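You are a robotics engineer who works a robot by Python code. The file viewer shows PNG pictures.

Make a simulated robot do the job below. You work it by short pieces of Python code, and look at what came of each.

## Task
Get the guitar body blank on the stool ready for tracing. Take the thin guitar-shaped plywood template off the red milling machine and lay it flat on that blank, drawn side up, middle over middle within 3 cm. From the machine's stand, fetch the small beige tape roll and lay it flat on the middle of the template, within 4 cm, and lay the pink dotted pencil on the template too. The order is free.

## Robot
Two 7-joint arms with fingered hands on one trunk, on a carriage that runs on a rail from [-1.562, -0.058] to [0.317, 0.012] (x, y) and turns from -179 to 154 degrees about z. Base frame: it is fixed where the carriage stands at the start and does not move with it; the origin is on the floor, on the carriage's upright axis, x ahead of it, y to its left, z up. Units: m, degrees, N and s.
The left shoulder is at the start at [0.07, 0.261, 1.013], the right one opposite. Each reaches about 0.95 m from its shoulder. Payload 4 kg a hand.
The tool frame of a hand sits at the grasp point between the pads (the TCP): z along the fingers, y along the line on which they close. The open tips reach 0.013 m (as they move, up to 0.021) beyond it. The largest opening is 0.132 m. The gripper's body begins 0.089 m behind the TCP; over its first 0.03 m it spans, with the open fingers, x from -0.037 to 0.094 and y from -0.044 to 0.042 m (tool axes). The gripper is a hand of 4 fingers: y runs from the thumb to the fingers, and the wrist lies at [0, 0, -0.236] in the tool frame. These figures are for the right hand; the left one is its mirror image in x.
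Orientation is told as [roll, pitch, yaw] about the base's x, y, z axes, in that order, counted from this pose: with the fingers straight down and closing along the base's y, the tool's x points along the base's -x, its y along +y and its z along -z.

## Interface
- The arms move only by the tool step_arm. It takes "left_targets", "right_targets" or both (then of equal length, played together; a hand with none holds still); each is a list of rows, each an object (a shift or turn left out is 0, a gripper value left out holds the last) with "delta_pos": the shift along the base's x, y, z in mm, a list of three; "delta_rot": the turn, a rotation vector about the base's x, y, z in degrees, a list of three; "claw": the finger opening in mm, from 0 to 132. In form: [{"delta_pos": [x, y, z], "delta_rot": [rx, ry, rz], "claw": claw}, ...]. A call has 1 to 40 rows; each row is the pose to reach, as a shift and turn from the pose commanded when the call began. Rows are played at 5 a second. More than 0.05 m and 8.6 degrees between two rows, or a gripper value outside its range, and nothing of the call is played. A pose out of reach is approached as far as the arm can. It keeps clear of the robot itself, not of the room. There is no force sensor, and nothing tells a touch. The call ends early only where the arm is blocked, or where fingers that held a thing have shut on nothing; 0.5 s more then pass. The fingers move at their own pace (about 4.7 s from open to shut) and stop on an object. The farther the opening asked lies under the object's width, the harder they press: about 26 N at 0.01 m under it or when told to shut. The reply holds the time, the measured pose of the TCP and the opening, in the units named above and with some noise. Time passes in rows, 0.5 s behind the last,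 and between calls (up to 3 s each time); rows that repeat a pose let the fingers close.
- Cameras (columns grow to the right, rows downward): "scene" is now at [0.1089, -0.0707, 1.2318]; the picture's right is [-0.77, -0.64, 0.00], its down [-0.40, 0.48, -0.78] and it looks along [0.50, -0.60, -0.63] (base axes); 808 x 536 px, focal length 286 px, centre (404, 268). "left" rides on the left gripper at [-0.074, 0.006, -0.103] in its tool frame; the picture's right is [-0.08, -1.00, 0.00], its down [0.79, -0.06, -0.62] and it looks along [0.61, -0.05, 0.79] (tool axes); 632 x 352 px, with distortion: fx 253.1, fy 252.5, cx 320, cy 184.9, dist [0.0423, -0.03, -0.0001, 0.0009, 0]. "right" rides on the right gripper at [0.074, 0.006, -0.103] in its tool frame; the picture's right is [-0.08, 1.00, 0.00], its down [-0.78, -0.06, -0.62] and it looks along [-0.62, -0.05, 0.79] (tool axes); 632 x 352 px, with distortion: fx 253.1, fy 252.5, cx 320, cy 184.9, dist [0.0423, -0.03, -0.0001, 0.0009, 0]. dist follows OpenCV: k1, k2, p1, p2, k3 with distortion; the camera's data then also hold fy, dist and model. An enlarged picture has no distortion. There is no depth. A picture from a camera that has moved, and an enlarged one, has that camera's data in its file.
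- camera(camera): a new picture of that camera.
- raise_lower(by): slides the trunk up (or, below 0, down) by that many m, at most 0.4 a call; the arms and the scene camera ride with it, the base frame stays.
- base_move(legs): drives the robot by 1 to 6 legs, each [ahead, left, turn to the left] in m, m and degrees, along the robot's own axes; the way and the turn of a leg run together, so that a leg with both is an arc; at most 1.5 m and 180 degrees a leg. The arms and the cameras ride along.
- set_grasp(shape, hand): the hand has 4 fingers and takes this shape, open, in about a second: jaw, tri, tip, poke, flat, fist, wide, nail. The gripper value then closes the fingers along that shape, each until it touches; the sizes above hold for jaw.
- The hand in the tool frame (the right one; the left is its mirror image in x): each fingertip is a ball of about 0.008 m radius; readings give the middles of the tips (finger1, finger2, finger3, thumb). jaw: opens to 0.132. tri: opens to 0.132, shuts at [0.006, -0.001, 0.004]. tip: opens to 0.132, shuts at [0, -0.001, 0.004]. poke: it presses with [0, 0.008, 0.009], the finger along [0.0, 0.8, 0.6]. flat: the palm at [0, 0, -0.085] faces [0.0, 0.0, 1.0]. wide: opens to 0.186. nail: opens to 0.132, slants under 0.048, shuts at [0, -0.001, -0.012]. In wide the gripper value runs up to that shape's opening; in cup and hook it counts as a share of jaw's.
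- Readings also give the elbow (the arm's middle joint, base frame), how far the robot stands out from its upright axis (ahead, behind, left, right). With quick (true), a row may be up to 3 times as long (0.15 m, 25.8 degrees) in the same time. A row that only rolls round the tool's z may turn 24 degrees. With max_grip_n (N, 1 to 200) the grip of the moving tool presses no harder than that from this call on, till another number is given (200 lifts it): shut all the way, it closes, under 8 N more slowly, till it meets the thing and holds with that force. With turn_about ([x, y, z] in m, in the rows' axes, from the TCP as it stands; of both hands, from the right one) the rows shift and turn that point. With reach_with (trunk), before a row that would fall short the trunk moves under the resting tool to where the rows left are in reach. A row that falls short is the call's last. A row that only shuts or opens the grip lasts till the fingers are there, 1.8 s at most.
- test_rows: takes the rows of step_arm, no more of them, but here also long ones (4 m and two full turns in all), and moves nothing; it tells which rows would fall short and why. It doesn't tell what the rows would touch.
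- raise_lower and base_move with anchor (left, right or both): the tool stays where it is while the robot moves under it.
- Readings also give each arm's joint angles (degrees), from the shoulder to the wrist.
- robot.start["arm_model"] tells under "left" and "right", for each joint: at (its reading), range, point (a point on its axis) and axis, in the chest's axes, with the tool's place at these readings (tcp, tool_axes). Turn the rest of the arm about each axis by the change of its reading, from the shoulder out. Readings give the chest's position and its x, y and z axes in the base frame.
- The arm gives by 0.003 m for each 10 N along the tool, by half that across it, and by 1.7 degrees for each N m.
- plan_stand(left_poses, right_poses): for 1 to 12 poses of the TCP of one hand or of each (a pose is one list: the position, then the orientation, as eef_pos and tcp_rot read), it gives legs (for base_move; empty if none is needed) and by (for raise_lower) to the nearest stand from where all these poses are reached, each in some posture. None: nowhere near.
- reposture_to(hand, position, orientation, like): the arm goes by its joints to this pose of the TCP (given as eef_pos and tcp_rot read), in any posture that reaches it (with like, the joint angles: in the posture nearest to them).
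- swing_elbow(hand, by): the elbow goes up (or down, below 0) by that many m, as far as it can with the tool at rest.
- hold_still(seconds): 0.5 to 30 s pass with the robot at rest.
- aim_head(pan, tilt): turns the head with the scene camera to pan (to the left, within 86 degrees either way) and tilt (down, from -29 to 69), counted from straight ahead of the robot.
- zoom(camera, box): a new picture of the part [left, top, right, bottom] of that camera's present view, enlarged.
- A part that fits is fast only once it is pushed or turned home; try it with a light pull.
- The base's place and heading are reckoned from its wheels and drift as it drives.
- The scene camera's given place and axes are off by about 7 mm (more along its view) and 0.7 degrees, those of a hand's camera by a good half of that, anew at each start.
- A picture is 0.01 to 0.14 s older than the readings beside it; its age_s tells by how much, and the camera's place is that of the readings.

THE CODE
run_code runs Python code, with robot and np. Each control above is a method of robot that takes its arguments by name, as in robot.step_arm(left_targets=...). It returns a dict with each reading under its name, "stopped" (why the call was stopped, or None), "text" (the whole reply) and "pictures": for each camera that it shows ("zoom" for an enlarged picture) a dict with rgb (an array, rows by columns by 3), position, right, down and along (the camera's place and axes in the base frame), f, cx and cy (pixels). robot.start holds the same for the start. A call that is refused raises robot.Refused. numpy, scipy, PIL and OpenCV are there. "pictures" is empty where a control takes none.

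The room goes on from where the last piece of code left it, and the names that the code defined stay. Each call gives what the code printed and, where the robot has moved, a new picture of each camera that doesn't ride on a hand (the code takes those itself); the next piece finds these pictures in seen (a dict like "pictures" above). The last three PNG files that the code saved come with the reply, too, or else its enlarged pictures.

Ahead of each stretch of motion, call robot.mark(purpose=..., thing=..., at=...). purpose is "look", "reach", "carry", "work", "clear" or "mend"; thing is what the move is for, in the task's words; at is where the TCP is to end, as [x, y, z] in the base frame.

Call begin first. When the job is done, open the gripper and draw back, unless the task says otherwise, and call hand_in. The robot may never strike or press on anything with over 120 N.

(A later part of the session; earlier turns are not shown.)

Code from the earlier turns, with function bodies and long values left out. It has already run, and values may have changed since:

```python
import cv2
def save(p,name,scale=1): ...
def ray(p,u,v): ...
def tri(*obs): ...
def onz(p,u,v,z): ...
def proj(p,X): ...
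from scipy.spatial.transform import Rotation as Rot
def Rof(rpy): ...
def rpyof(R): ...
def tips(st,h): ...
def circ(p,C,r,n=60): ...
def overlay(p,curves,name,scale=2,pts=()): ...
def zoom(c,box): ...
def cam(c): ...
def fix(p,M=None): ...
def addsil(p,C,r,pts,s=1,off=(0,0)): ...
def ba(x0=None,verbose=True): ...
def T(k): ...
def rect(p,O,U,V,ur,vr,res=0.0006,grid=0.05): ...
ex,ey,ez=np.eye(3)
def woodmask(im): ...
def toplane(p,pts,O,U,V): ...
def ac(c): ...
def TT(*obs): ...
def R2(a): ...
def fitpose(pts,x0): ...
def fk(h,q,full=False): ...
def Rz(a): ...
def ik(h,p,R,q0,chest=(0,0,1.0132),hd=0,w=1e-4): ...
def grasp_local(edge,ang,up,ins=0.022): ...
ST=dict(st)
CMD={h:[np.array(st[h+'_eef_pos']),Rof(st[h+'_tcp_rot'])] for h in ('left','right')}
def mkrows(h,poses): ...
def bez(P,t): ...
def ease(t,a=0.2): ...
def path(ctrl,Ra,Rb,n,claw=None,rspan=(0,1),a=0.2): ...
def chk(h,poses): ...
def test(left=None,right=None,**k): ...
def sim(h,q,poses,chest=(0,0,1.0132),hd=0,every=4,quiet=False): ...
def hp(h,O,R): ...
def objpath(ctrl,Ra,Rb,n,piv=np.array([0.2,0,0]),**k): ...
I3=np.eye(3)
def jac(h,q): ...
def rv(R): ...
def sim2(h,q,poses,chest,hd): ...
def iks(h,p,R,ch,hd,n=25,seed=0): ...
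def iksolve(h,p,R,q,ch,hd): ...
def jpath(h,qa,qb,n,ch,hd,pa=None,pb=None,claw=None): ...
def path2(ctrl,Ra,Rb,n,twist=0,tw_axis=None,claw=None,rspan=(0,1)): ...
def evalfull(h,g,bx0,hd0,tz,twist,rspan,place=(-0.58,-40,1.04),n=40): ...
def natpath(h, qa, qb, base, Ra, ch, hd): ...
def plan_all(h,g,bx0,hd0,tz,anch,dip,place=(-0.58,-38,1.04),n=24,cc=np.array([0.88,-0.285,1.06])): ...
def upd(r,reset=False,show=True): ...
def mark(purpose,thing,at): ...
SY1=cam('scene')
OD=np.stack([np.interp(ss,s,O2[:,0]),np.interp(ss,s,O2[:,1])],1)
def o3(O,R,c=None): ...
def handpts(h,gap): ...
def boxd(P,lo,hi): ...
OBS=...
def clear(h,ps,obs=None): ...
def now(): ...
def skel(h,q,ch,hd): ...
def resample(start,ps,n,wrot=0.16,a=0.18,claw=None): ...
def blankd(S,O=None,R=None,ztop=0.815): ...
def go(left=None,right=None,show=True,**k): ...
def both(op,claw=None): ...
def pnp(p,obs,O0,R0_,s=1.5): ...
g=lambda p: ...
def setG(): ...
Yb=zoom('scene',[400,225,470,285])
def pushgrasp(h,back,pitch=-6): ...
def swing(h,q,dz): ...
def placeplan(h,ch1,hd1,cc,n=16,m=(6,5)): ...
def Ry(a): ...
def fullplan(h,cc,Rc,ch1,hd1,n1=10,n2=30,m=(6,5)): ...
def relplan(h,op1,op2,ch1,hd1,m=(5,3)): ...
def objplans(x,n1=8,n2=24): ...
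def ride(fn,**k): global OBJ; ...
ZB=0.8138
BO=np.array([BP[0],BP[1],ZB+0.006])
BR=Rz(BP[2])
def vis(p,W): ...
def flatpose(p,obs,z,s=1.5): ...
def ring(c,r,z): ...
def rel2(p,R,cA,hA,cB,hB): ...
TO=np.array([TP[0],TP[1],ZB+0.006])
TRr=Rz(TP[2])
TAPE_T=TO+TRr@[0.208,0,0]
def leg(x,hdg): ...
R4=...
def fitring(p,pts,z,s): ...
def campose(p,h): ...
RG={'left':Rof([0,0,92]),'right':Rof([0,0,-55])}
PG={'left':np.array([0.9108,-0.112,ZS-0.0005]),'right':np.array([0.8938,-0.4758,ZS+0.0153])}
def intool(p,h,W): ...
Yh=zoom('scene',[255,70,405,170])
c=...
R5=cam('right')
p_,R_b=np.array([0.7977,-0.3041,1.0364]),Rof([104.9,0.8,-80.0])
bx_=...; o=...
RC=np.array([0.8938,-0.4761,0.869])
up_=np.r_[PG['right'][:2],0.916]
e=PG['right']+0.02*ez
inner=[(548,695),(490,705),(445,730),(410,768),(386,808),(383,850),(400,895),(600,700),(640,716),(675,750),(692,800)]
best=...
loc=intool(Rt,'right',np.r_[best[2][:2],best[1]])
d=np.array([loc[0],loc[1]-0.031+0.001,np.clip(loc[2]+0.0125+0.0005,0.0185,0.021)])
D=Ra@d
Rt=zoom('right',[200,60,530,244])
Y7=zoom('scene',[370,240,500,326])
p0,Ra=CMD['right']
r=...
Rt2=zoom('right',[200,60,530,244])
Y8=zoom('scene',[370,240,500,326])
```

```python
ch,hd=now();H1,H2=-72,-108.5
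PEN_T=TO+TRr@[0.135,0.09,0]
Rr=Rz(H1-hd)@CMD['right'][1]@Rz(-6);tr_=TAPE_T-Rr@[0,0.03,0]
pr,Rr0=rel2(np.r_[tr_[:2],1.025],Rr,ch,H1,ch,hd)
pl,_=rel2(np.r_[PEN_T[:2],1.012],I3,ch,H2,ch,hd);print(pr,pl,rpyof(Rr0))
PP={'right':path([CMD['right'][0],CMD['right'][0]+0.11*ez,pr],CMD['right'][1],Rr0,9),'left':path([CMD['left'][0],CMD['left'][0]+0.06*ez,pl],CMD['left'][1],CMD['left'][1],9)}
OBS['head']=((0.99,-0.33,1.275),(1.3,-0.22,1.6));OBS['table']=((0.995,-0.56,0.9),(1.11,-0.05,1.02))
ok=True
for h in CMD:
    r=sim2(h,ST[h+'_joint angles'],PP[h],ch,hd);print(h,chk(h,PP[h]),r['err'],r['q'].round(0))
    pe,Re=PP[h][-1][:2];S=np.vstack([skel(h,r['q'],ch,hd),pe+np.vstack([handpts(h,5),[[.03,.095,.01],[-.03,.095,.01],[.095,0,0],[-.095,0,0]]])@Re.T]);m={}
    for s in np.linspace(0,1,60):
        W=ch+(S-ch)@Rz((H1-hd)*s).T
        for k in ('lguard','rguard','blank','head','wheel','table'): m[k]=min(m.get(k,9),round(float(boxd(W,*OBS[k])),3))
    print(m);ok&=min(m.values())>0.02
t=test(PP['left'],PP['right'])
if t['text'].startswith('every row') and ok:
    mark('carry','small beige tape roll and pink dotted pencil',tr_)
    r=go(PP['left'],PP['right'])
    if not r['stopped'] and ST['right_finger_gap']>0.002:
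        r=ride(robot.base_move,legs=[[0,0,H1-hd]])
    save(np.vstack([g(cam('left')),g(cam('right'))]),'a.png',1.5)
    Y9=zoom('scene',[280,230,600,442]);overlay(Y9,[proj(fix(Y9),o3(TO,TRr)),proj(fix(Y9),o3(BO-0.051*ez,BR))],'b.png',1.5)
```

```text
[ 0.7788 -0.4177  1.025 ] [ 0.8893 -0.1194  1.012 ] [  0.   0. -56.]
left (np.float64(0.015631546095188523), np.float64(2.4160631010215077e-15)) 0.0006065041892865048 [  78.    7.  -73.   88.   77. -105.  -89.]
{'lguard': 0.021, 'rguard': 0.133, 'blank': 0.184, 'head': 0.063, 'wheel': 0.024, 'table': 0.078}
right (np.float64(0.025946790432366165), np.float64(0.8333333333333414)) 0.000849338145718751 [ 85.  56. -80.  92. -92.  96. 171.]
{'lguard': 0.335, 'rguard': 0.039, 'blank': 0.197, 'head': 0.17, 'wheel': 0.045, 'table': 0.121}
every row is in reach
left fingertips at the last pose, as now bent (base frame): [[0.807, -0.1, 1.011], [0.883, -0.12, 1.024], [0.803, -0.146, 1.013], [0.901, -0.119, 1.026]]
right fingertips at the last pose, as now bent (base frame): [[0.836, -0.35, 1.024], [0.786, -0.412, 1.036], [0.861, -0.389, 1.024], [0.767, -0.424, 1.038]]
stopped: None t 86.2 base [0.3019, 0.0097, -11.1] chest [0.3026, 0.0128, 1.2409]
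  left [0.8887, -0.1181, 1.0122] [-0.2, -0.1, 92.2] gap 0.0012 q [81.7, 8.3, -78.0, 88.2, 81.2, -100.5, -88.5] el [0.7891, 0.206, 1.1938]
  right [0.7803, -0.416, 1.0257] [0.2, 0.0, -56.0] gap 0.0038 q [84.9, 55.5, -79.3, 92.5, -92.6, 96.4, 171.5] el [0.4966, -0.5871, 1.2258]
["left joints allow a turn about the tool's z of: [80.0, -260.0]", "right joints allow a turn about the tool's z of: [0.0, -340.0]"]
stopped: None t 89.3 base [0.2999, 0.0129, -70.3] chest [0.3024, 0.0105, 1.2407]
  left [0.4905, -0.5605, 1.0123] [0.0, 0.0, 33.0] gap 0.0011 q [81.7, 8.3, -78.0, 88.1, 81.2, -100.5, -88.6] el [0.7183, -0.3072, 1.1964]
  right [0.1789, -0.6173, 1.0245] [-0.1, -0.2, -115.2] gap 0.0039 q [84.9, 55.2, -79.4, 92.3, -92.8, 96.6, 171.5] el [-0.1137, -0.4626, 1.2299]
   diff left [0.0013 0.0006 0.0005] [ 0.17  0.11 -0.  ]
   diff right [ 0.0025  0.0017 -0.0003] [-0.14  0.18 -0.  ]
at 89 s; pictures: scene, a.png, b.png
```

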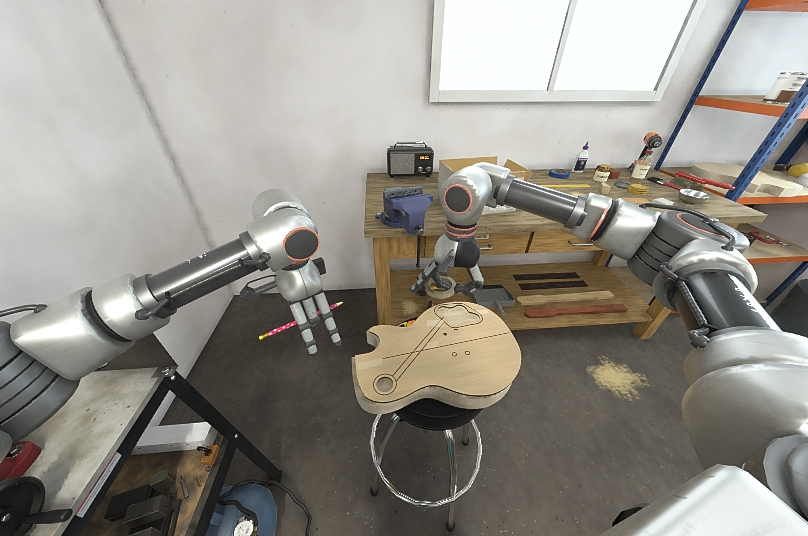

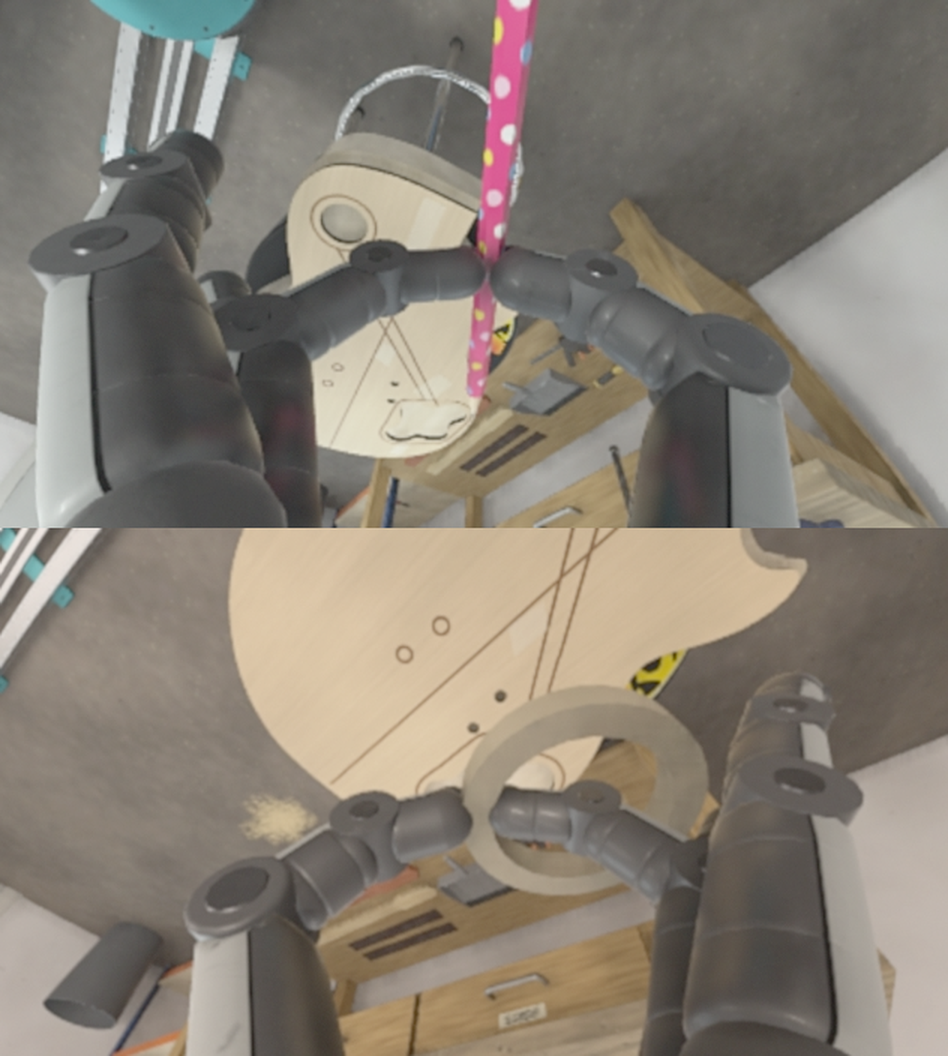

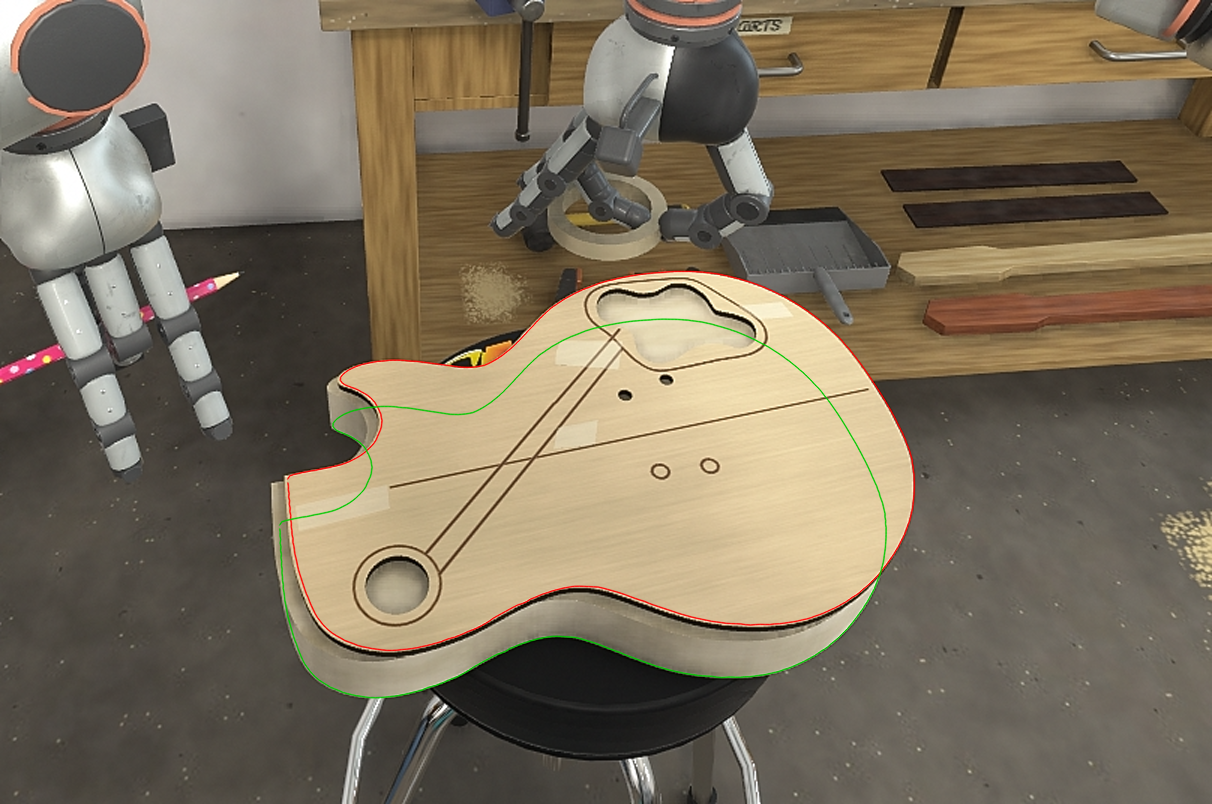

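```python
R6=cam('right')
obsY={'hole1':(666,380),'hole2':(625,395.5),'circ1':(710,465.5),'circ2':(660.5,471),'lineend':(868,389.5),'linetop':(390,487)}
obsR={'hole1':(473.5,727.5),'hole2':(500.5,696),'circ1':(404.5,654),'circ2':(441,625.5),'lineend':(332,782)}
zs=[]
for k,b in obsR.items():
    X_,e=TT((Y9,obsY[k][0]/1.5,obsY[k][1]/1.5),(R6,b[0]/1.5,(b[1]-528)/1.5));print(k,X_,e);zs.append(X_[2])
ZT=0.5*(np.mean(zs)+ZB+0.006);print(ZT)
TP,e=flatpose(Y9,obsY,ZT);print(TP,e);TO=np.array([TP[0],TP[1],ZT]);TRr=Rz(TP[2]);TAPE_T=TO+TRr@[0.208,0.001,0]
for h in CMD: CMD[h]=[0.4*CMD[h][0]+0.6*np.array(ST[h+'_eef_pos']),Rof(ST[h+'_tcp_rot'])]
ch,hd=now()
Rr=Rof([0,0,-108])@Rot.from_euler('x',-3,degrees=True).as_matrix();print('spare tip height',(Rr@[0,0.085,0.001])[2]-0.0083)
tr_=TAPE_T-Rr@[0,0.03,0];tr_[2]=ZT+0.0015
ps=path([CMD['right'][0],tr_+0.08*ez,tr_+0.006*ez],CMD['right'][1],Rr,11,a=0.3)+[(tr_,Rr,None)]
r=sim2('right',ST['right_joint angles'],ps,ch,hd);print(chk('right',ps),r['err'],r['q'].round(0),r['el'][-1])
t=test(right=ps)
if t['text'].startswith('every row') and abs(ZT-0.82)<0.003:
    mark('carry','small beige tape roll',tr_)
    r=go(right=ps);print(ST['right_fingertips'])
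    Y9=zoom('scene',[345,270,545,420]);overlay(Y9,[proj(fix(Y9),o3(TO,TRr)),proj(fix(Y9),ring(TAPE_T,0.0355,ZT))],'b.png',1.5)
    save(zoom('right',[200,60,530,244]),'a.png',1.5)
```

```text
hole1 [ 0.1342 -0.6792  0.8226] [0.0004 0.0004]
hole2 [ 0.1679 -0.6657  0.8227] [0.0004 0.0004]
circ1 [ 0.1191 -0.6001  0.8225] [0.0006 0.0006]
circ2 [ 0.1548 -0.5969  0.823 ] [0.0005 0.0005]
lineend [-0.017  -0.6639  0.8196] [0.0016 0.0016]
0.8209537119363125
[-0.018  -0.6642 10.9894] 0.0010074004886684862
spare tip height -0.004850073254104348
(np.float64(0.025646280116092324), np.float64(1.018923654055522)) 0.000982009328581544 [  67.   57.  -85.   88. -101.   72.  160.] [-0.1254 -0.4426  1.1513]
every row is in reach
right fingertips at the last pose, as now bent (base frame): [[0.247, -0.619, 0.827], [0.167, -0.617, 0.835], [0.232, -0.662, 0.826], [0.146, -0.61, 0.836]]
stopped: None t 92.0 base [0.2999, 0.0129, -70.3] chest [0.3029, 0.0122, 1.2405]
  left [0.4903, -0.5592, 1.012] [-0.1, -0.1, 33.0] gap 0.0011 q [81.7, 8.3, -77.9, 88.1, 81.2, -100.5, -88.6] el [0.7196, -0.3077, 1.1956]
  right [0.158, -0.6149, 0.8248] [2.9, 0.0, -107.9] gap 0.0039 q [66.8, 56.6, -85.3, 88.0, -101.4, 72.2, 159.8] el [-0.1217, -0.4404, 1.15]
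["right joints allow a turn about the tool's z of: [10.0, -330.0]"]
[[0.0227, 0.0856, 0.0011], [-0.0008, 0.0094, -0.0109], [-0.0228, 0.0838, 0.002], [0.0, -0.0132, -0.0131]]
at 92 s; pictures: scene, b.png, a.png
```

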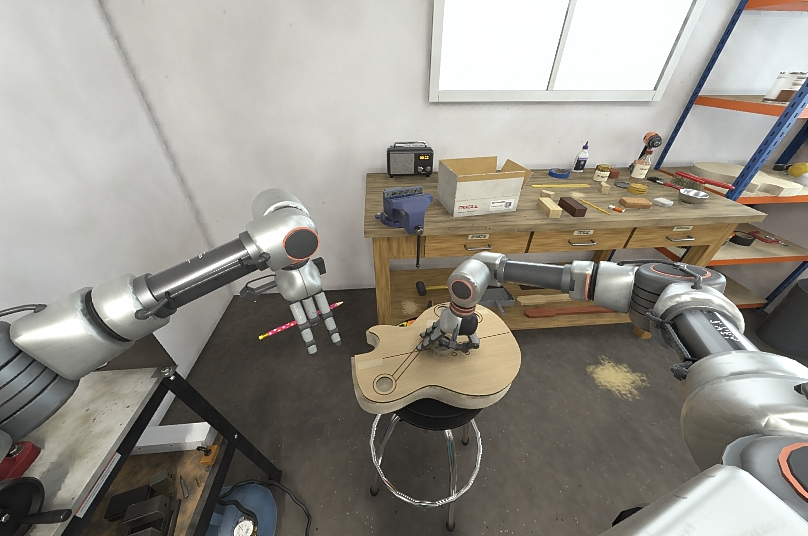

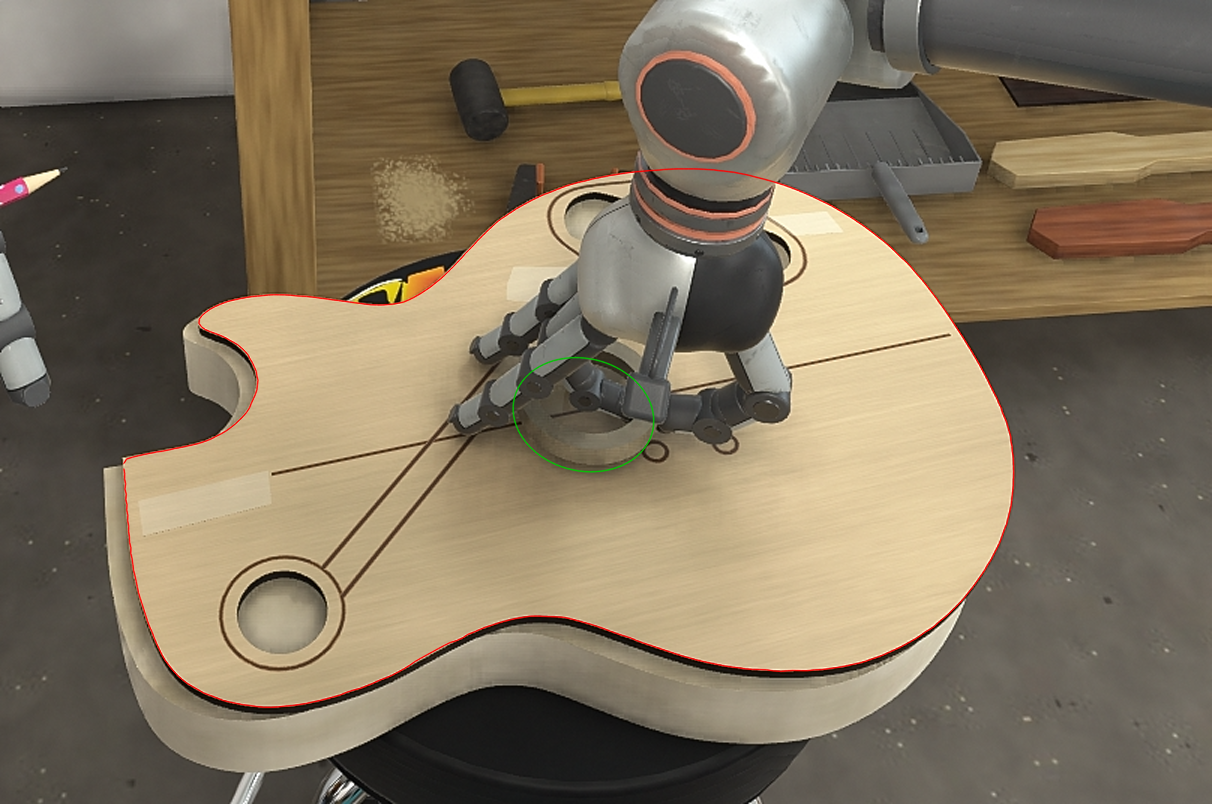

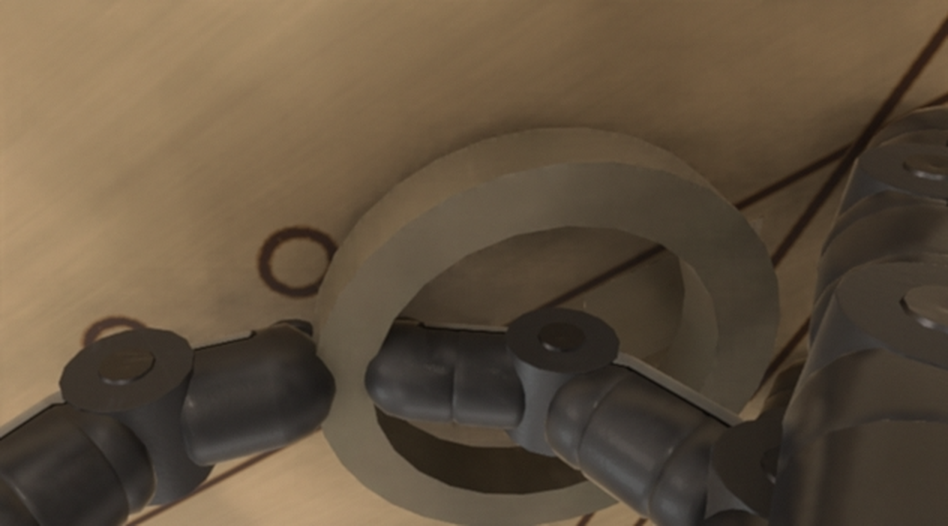

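```python
p0,Ra=CMD['right'];p1=p0-0.0028*ez
mark('clear','small beige tape roll',p1+0.11*ez)
ps=[(p1,Ra,None),(p1,Ra,22)]+[(p1+z*ez,Ra,22) for z in (0.006,0.018,0.04,0.07,0.095,0.11)]
r=go(right=ps)
Y9=zoom('scene',[345,270,545,420]);overlay(Y9,[proj(fix(Y9),o3(TO,TRr)),proj(fix(Y9),ring(TAPE_T,0.0355,ZT+0.012))],'b.png',1.5)
R7=zoom('right',[200,30,530,214]);overlay(R7,[proj(fix(R7),ring(TAPE_T,0.0266,ZT+0.012))],'a.png',1.5);
```

```text
stopped: None t 94.9 base [0.2999, 0.0129, -70.3] chest [0.3029, 0.0125, 1.2404]
  left [0.4903, -0.5589, 1.0121] [-0.1, -0.1, 33.0] gap 0.0011 q [81.7, 8.3, -77.9, 88.1, 81.2, -100.5, -88.6] el [0.7183, -0.3059, 1.1957]
  right [0.1578, -0.6135, 0.9306] [3.0, -0.2, -108.0] gap 0.0217 q [74.7, 59.7, -80.6, 94.1, -97.1, 83.9, 161.5] el [-0.1383, -0.4412, 1.1903]
["right joints allow a turn about the tool's z of: [10.0, -330.0]"]
at 95 s; pictures: scene, b.png, a.png
```

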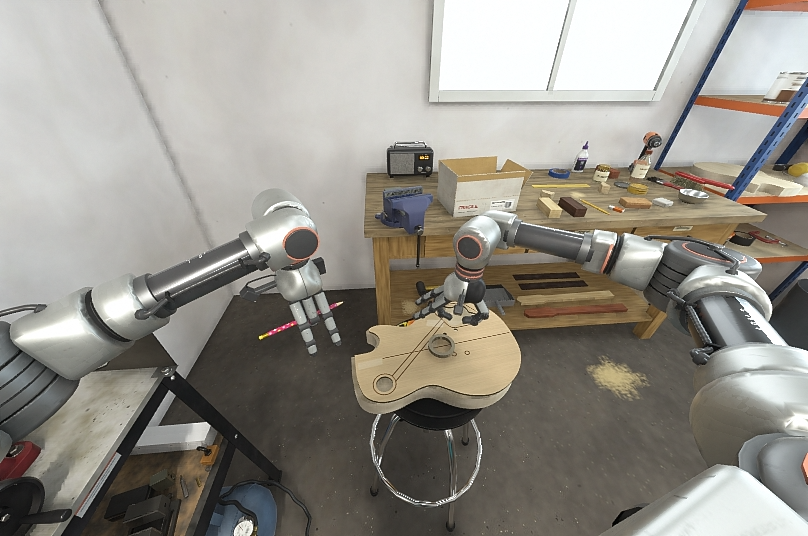

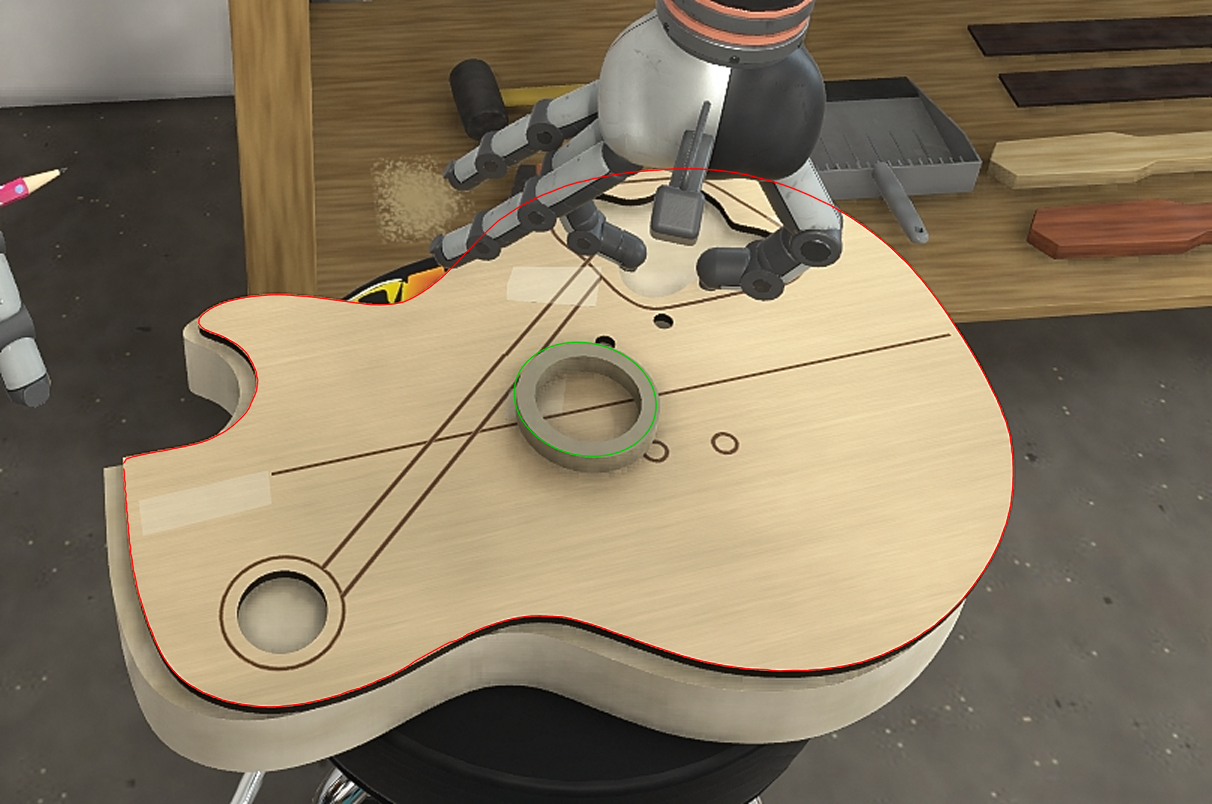

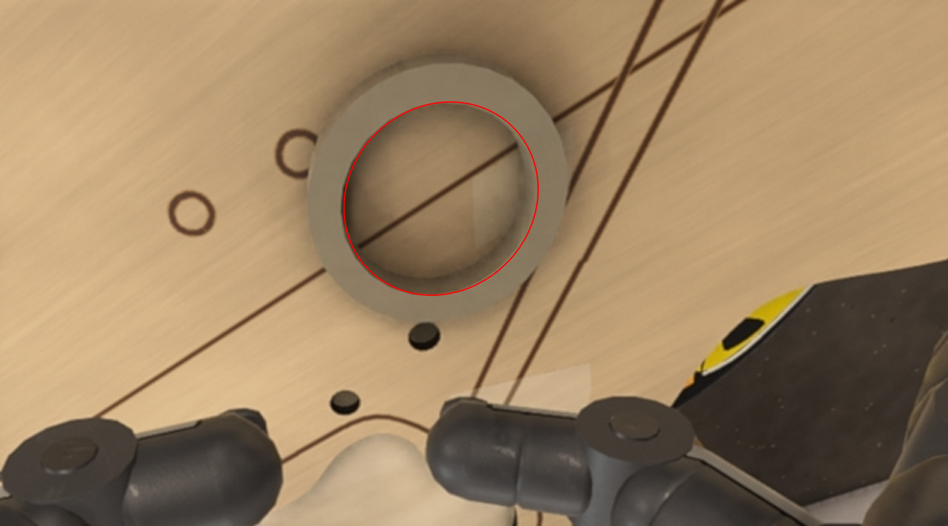

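```python
PEN_T=TO+TRr@[0.135,0.09,0];ch,hd=now()
ang=lambda p:np.degrees(np.arctan2(p[1]-ch[1],p[0]-ch[0]))
turn=ang(PEN_T)-ang(CMD['left'][0]);print(turn)
mark('carry','pink dotted pencil',PEN_T)
r=ride(robot.base_move,legs=[[0,0,round(float(turn),1)]])
ch,hd=now()
for h in CMD: CMD[h]=[0.4*CMD[h][0]+0.6*np.array(ST[h+'_eef_pos']),Rof(ST[h+'_tcp_rot'])]
L6=cam('left');Rl=Rof([0,0,TP[2]]);pe=PEN_T+0.0012*ez
overlay(L6,vis(L6,o3(TO,TRr))+vis(L6,ring(TAPE_T,0.0355,ZT+0.012)),'a.png',2)
Y9=zoom('scene',[120,230,460,456]);overlay(Y9,[proj(fix(Y9),o3(TO,TRr)),proj(fix(Y9),np.array([pe+Rl@[x,0,-.004] for x in (-.095,.084)]))],'b.png',1.5)
ps=path([CMD['left'][0],pe+0.08*ez,pe+0.006*ez],CMD['left'][1],Rl,11,a=0.3,rspan=(0,0.8))+[(pe,Rl,None)]
r=sim2('left',ST['left_joint angles'],ps,ch,hd);print(chk('left',ps),r['err'],r['q'].round(0),r['el'][-1],blankd(skel('left',r['q'],ch,hd)).min())
t=test(left=ps);print((np.array(t['left fingertips at the last pose, as now bent (base frame)'])-TO)@TRr)
```

```text
-38.146457920667274
stopped: None t 96.9 base [0.3025, 0.012, -107.4] chest [0.3004, 0.0108, 1.241]
  left [0.1072, -0.5563, 1.0126] [-0.1, -0.2, -4.3] gap 0.0011 q [81.7, 8.2, -78.0, 88.0, 81.2, -100.6, -88.6] el [0.4417, -0.4939, 1.1927]
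  right [-0.1913, -0.4014, 0.9299] [3.1, -0.1, -144.9] gap 0.0217 q [74.7, 59.7, -80.6, 94.1, -97.0, 83.8, 161.5] el [-0.3242, -0.0826, 1.1897]
   diff left [ 0.0034  0.003  -0.0001] [-0.11 -0.19 -0.2 ]
   diff right [ 0.0024  0.     -0.0004] [-0.14  0.02  0.2 ]
(np.float64(0.024013703567468854), np.float64(2.482342301976521)) 0.0009941100956348014 [ 67.   5. -88.  79.  67. -86. -78.] [ 0.4279 -0.4635  1.0954] 0.10717518775884893
every row is in reach
left fingertips at the last pose, as now bent (base frame): [[0.106, -0.465, 0.82], [0.098, -0.543, 0.833], [0.06, -0.469, 0.822], [0.102, -0.562, 0.835]]
[[ 0.1597  0.1719 -0.001 ]
 [ 0.137   0.0969  0.012 ]
 [ 0.1138  0.1767  0.001 ]
 [ 0.1373  0.0774  0.014 ]]
at 97 s; pictures: scene, a.png, b.png
```

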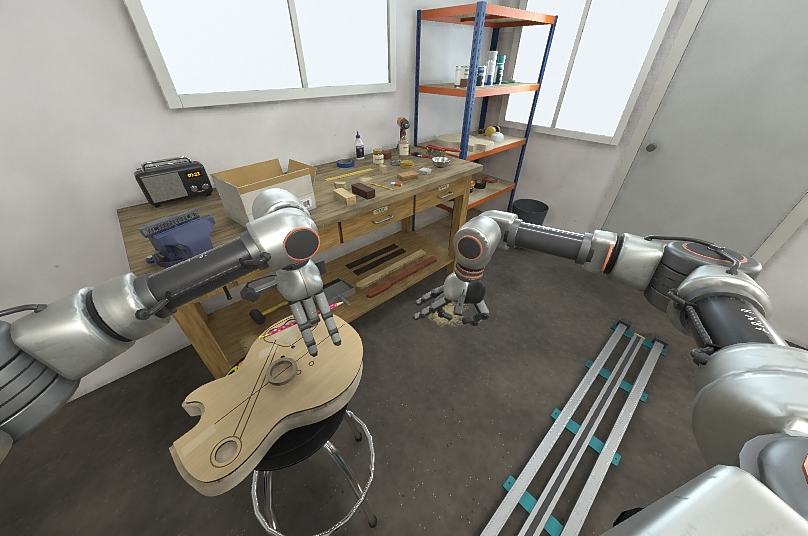

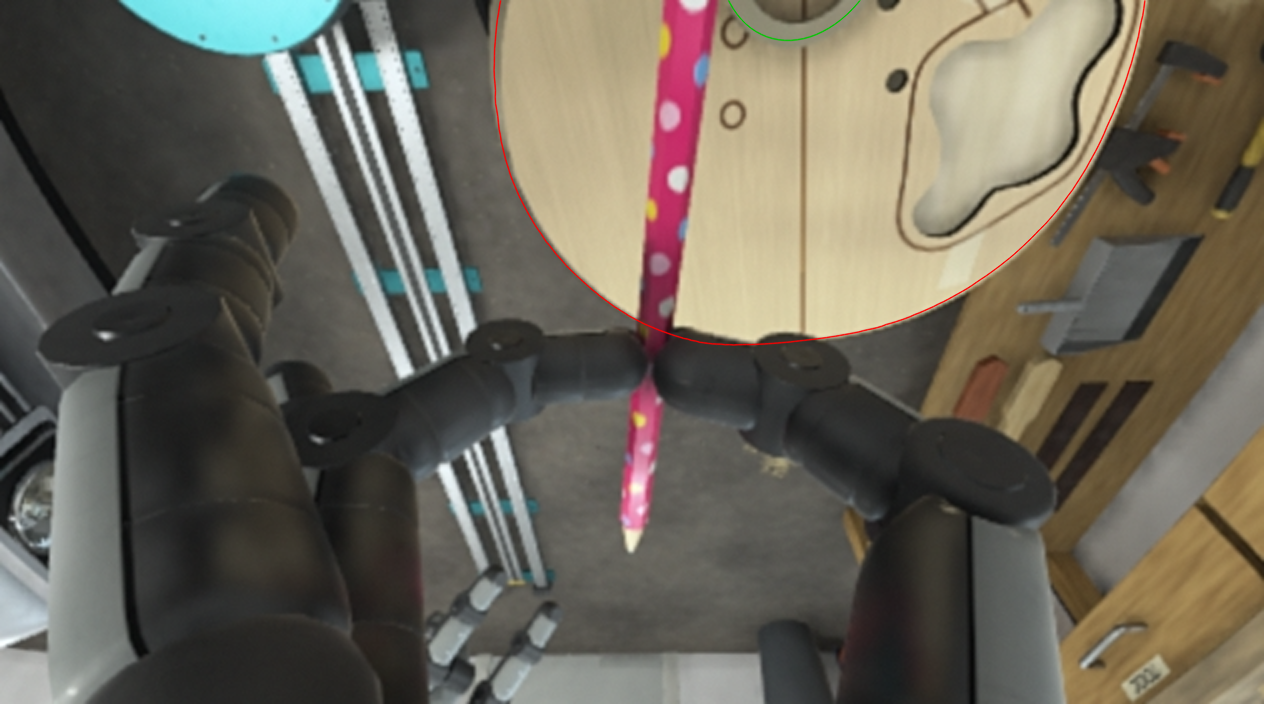

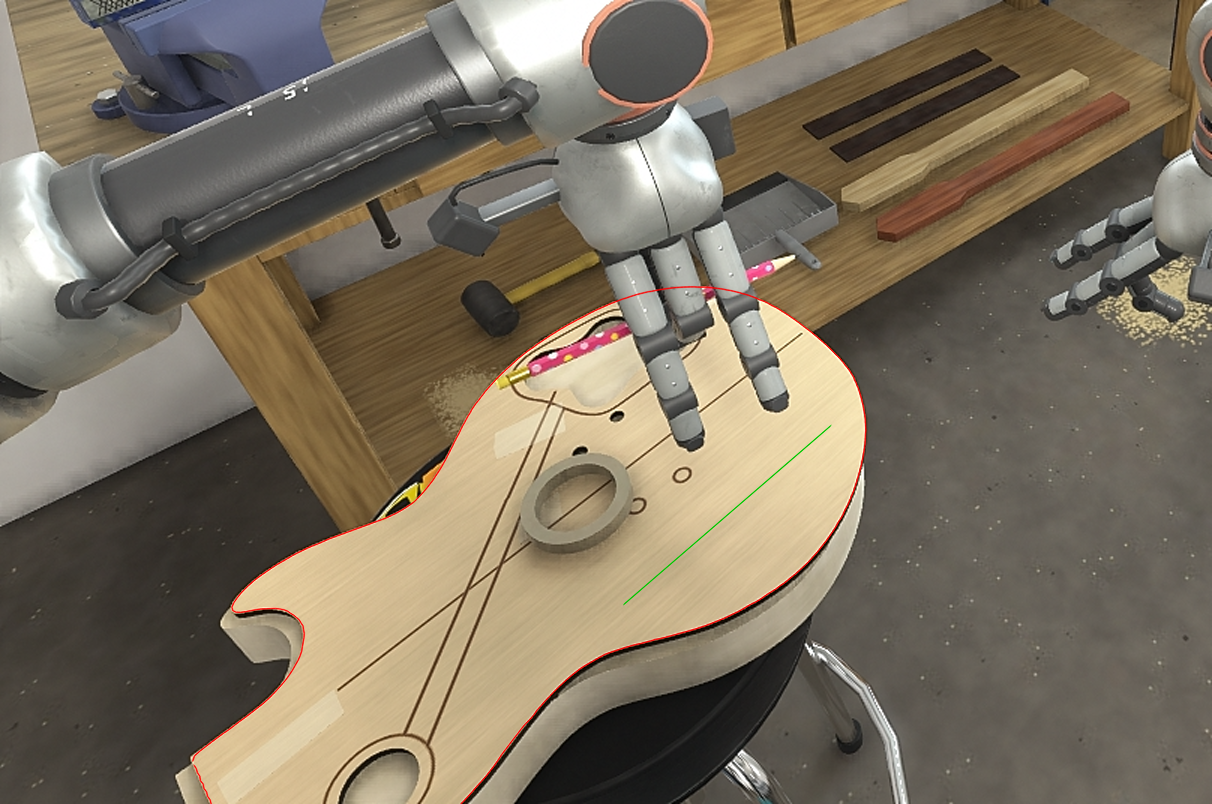

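```python
PEN_T=TO+TRr@[0.135,0.093,0];pe=PEN_T+0.0003*ez
ps=path([CMD['left'][0],pe+0.08*ez,pe+0.005*ez],CMD['left'][1],Rl,11,a=0.3,rspan=(0,0.8))+[(pe,Rl,None)]
mark('carry','pink dotted pencil',pe)
r=go(left=ps);print(ST['left_fingertips'])
L7=cam('left');overlay(L7,vis(L7,o3(TO,TRr)),'a.png',2)
Y9=zoom('scene',[210,290,400,430]);overlay(Y9,[proj(fix(Y9),o3(TO,TRr))],'b.png',1.5);
```

```text
stopped: None t 100.3 base [0.3025, 0.012, -107.4] chest [0.3018, 0.0118, 1.2408]
  left [0.0977, -0.5483, 0.8196] [-0.1, -0.1, 10.8] gap 0.0011 q [66.2, 4.7, -87.0, 78.3, 66.5, -86.4, -78.0] el [0.4288, -0.46, 1.0908]
  right [-0.1889, -0.402, 0.9304] [2.8, 0.0, -145.0] gap 0.0217 q [74.7, 59.7, -80.6, 94.0, -97.1, 83.9, 161.5] el [-0.3245, -0.0862, 1.1876]
["left joints allow a turn about the tool's z of: [90.0, -270.0]"]
[[-0.0231, 0.0811, 0.0024], [0.0001, 0.0067, -0.0103], [0.0237, 0.0867, 0.0001], [-0.0001, -0.012, -0.013]]
at 100 s; pictures: scene, a.png, b.png
```

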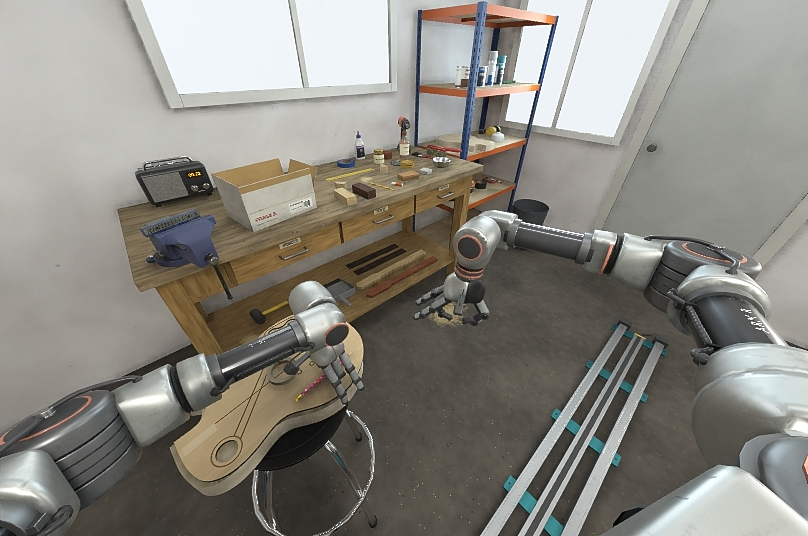

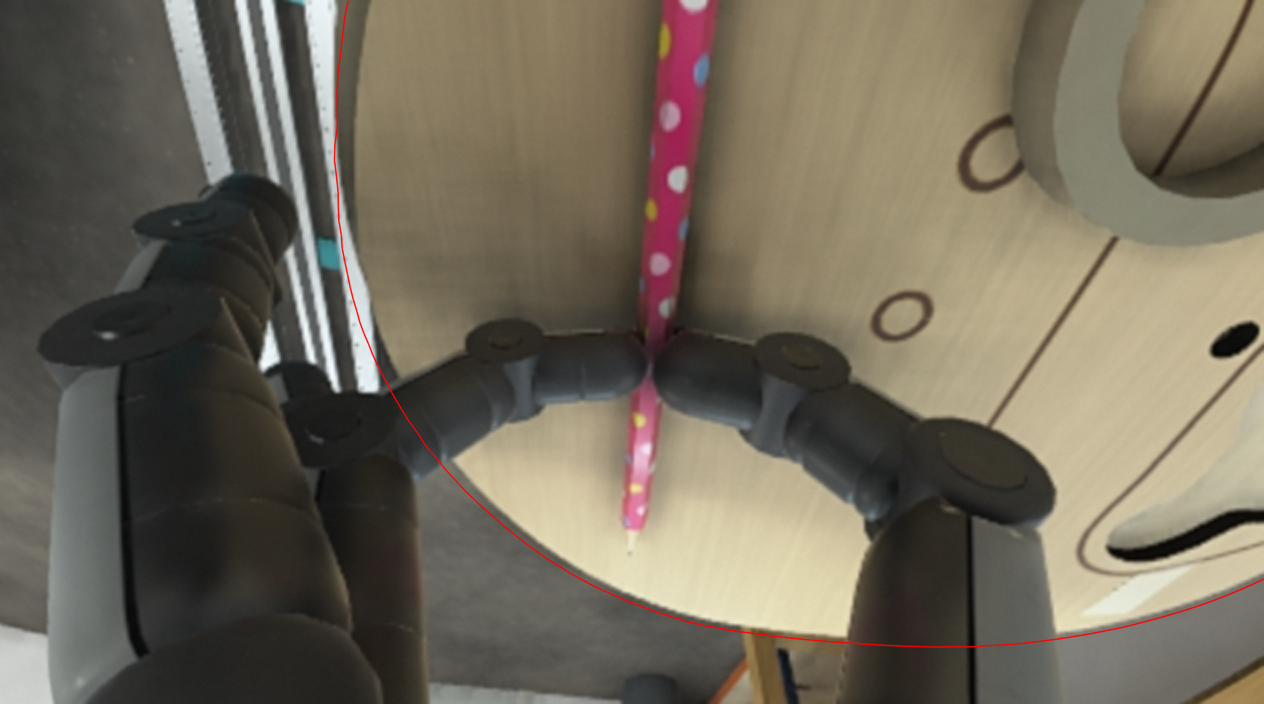

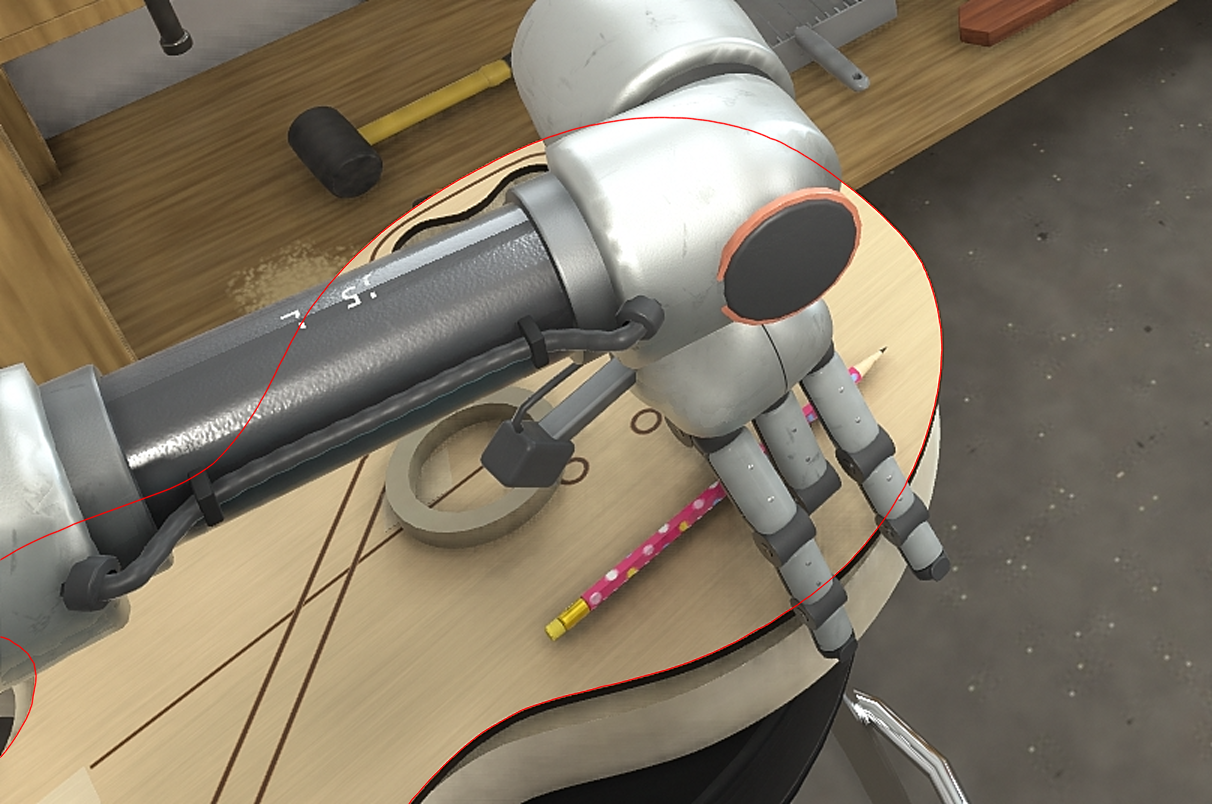

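```python
p0,Ra=CMD['left'];pr,Rr=CMD['right']
zs=(0.006,0.018,0.04,0.07,0.10,0.13,0.16,0.18,0.19)
pl=[(p0,Ra,20)]+[(p0+z*ez,Ra,20 if z<0.03 else 70) for z in zs]
mark('clear','pink dotted pencil',pl[-1][0])
r=go(left=pl,right=[(pr,Rr,None)]+[(pr,Rr,70)]*len(zs))
L8=cam('left');save(g(L8),'a.png',2)
Y9=zoom('scene',[125,305,420,501]);save(Y9,'b.png',1.5)
a,_=rect(Y9,TO,TRr[:,0],TRr[:,1],(-0.05,0.5),(-0.2,0.22),0.0006)
for c,col in ((OD[::10],(255,0,0)),): cv2.polylines(a,[np.round(np.c_[(c[:,0]+0.05)/0.0006,(0.22-c[:,1])/0.0006]).astype(np.int32)],True,col,1)
save(a,'c.png')
```

```text
stopped: None t 104.4 base [0.3025, 0.012, -107.4] chest [0.3019, 0.0117, 1.2408]
  left [0.0982, -0.5452, 1.0111] [-0.1, 0.0, 11.3] gap 0.0699 q [81.8, 7.0, -78.4, 88.5, 81.3, -100.3, -71.4] el [0.4368, -0.4911, 1.192]
  right [-0.1899, -0.4011, 0.9303] [2.8, 0.0, -145.0] gap 0.0704 q [74.7, 59.8, -80.6, 94.1, -97.0, 83.9, 161.4] el [-0.3234, -0.0849, 1.1892]
["left joints allow a turn about the tool's z of: [100.0, -240.0]", "right joints allow a turn about the tool's z of: [10.0, -330.0]"]
at 104 s; pictures: scene, a.png, b.png, c.png
```

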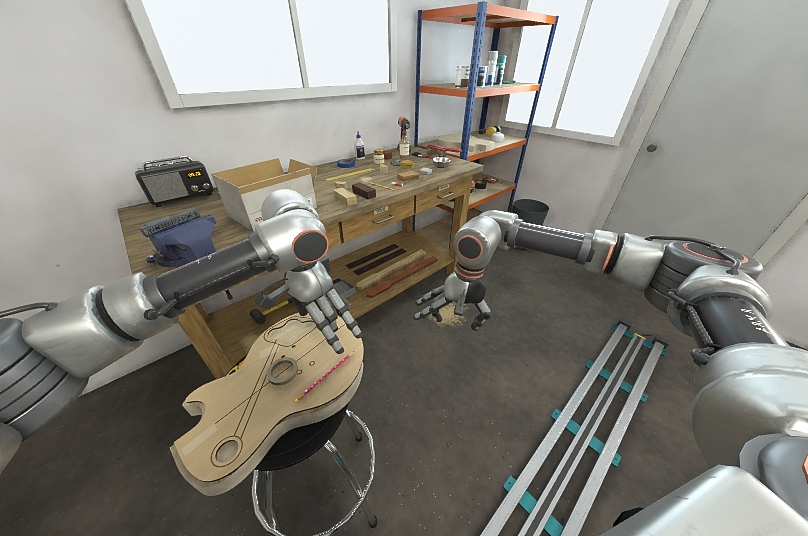

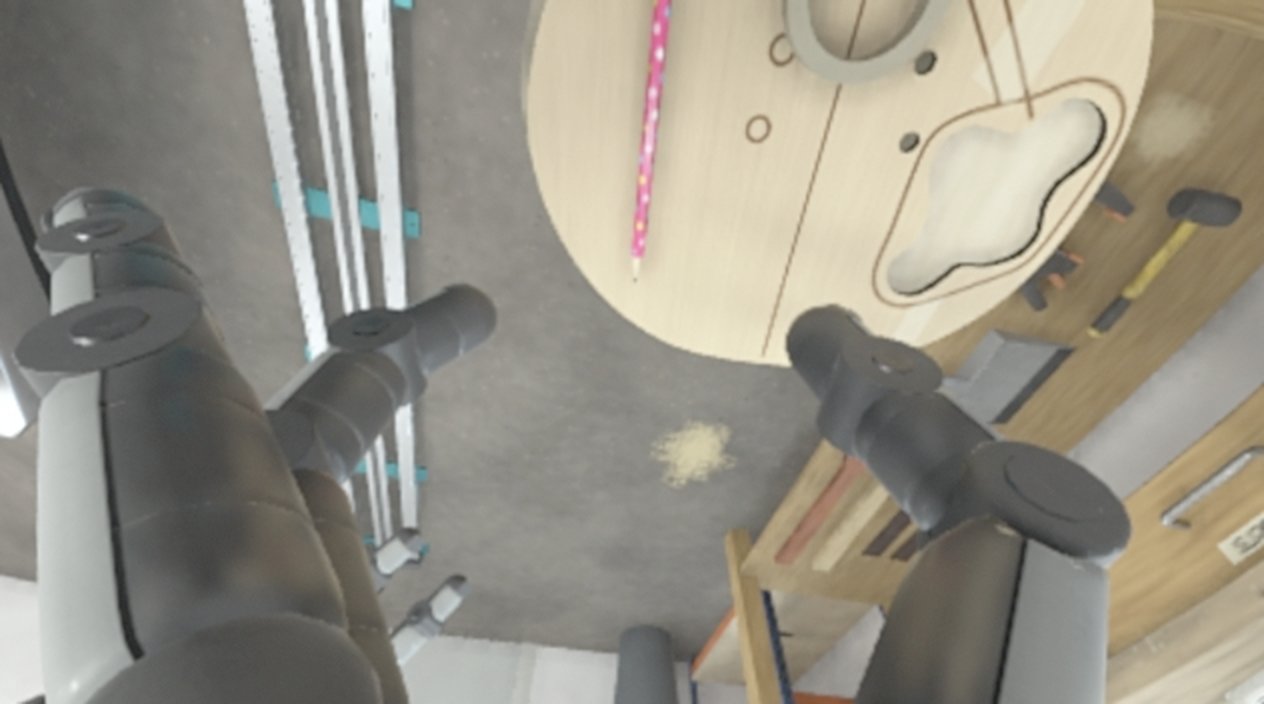

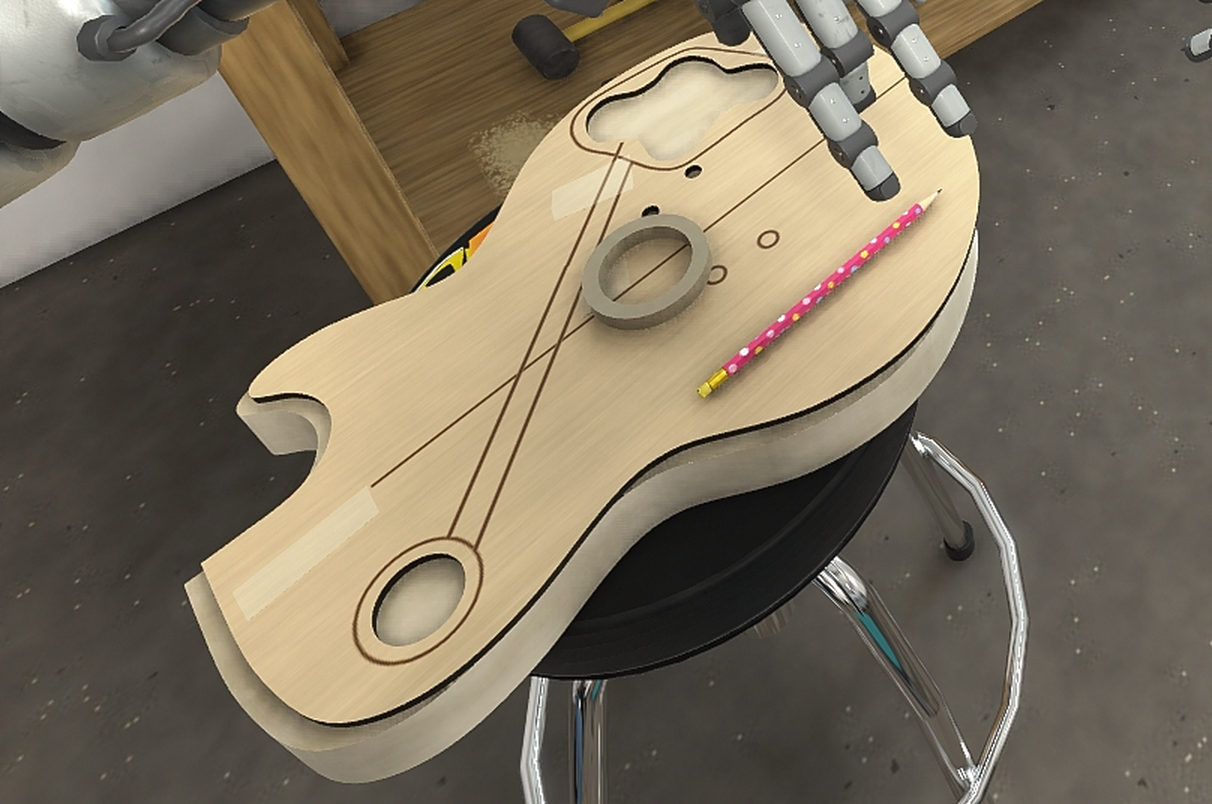

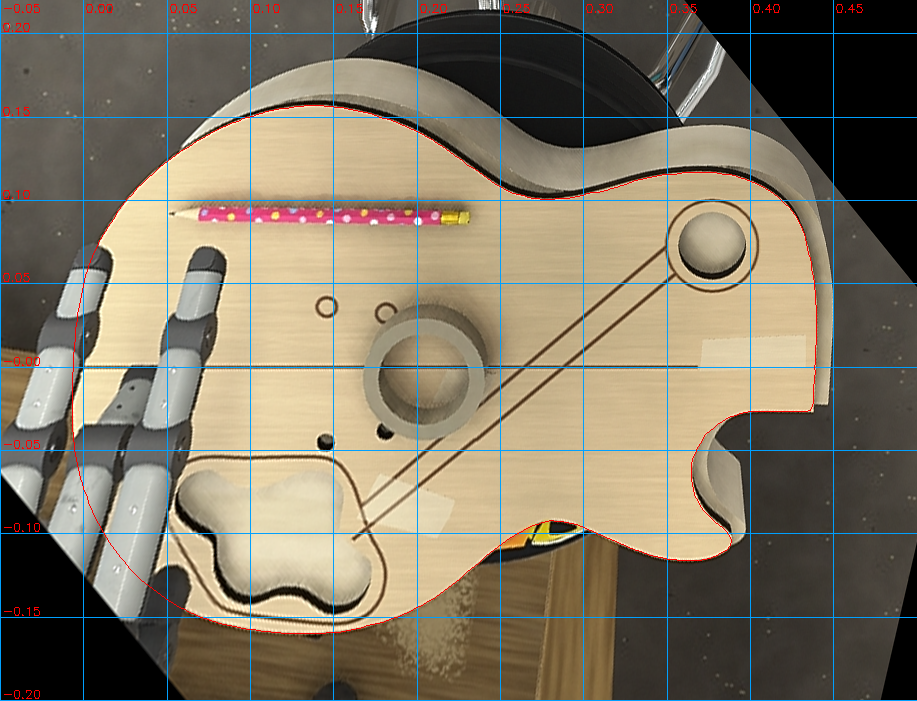

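Request:
hand_in()

```text
Handed in.
```

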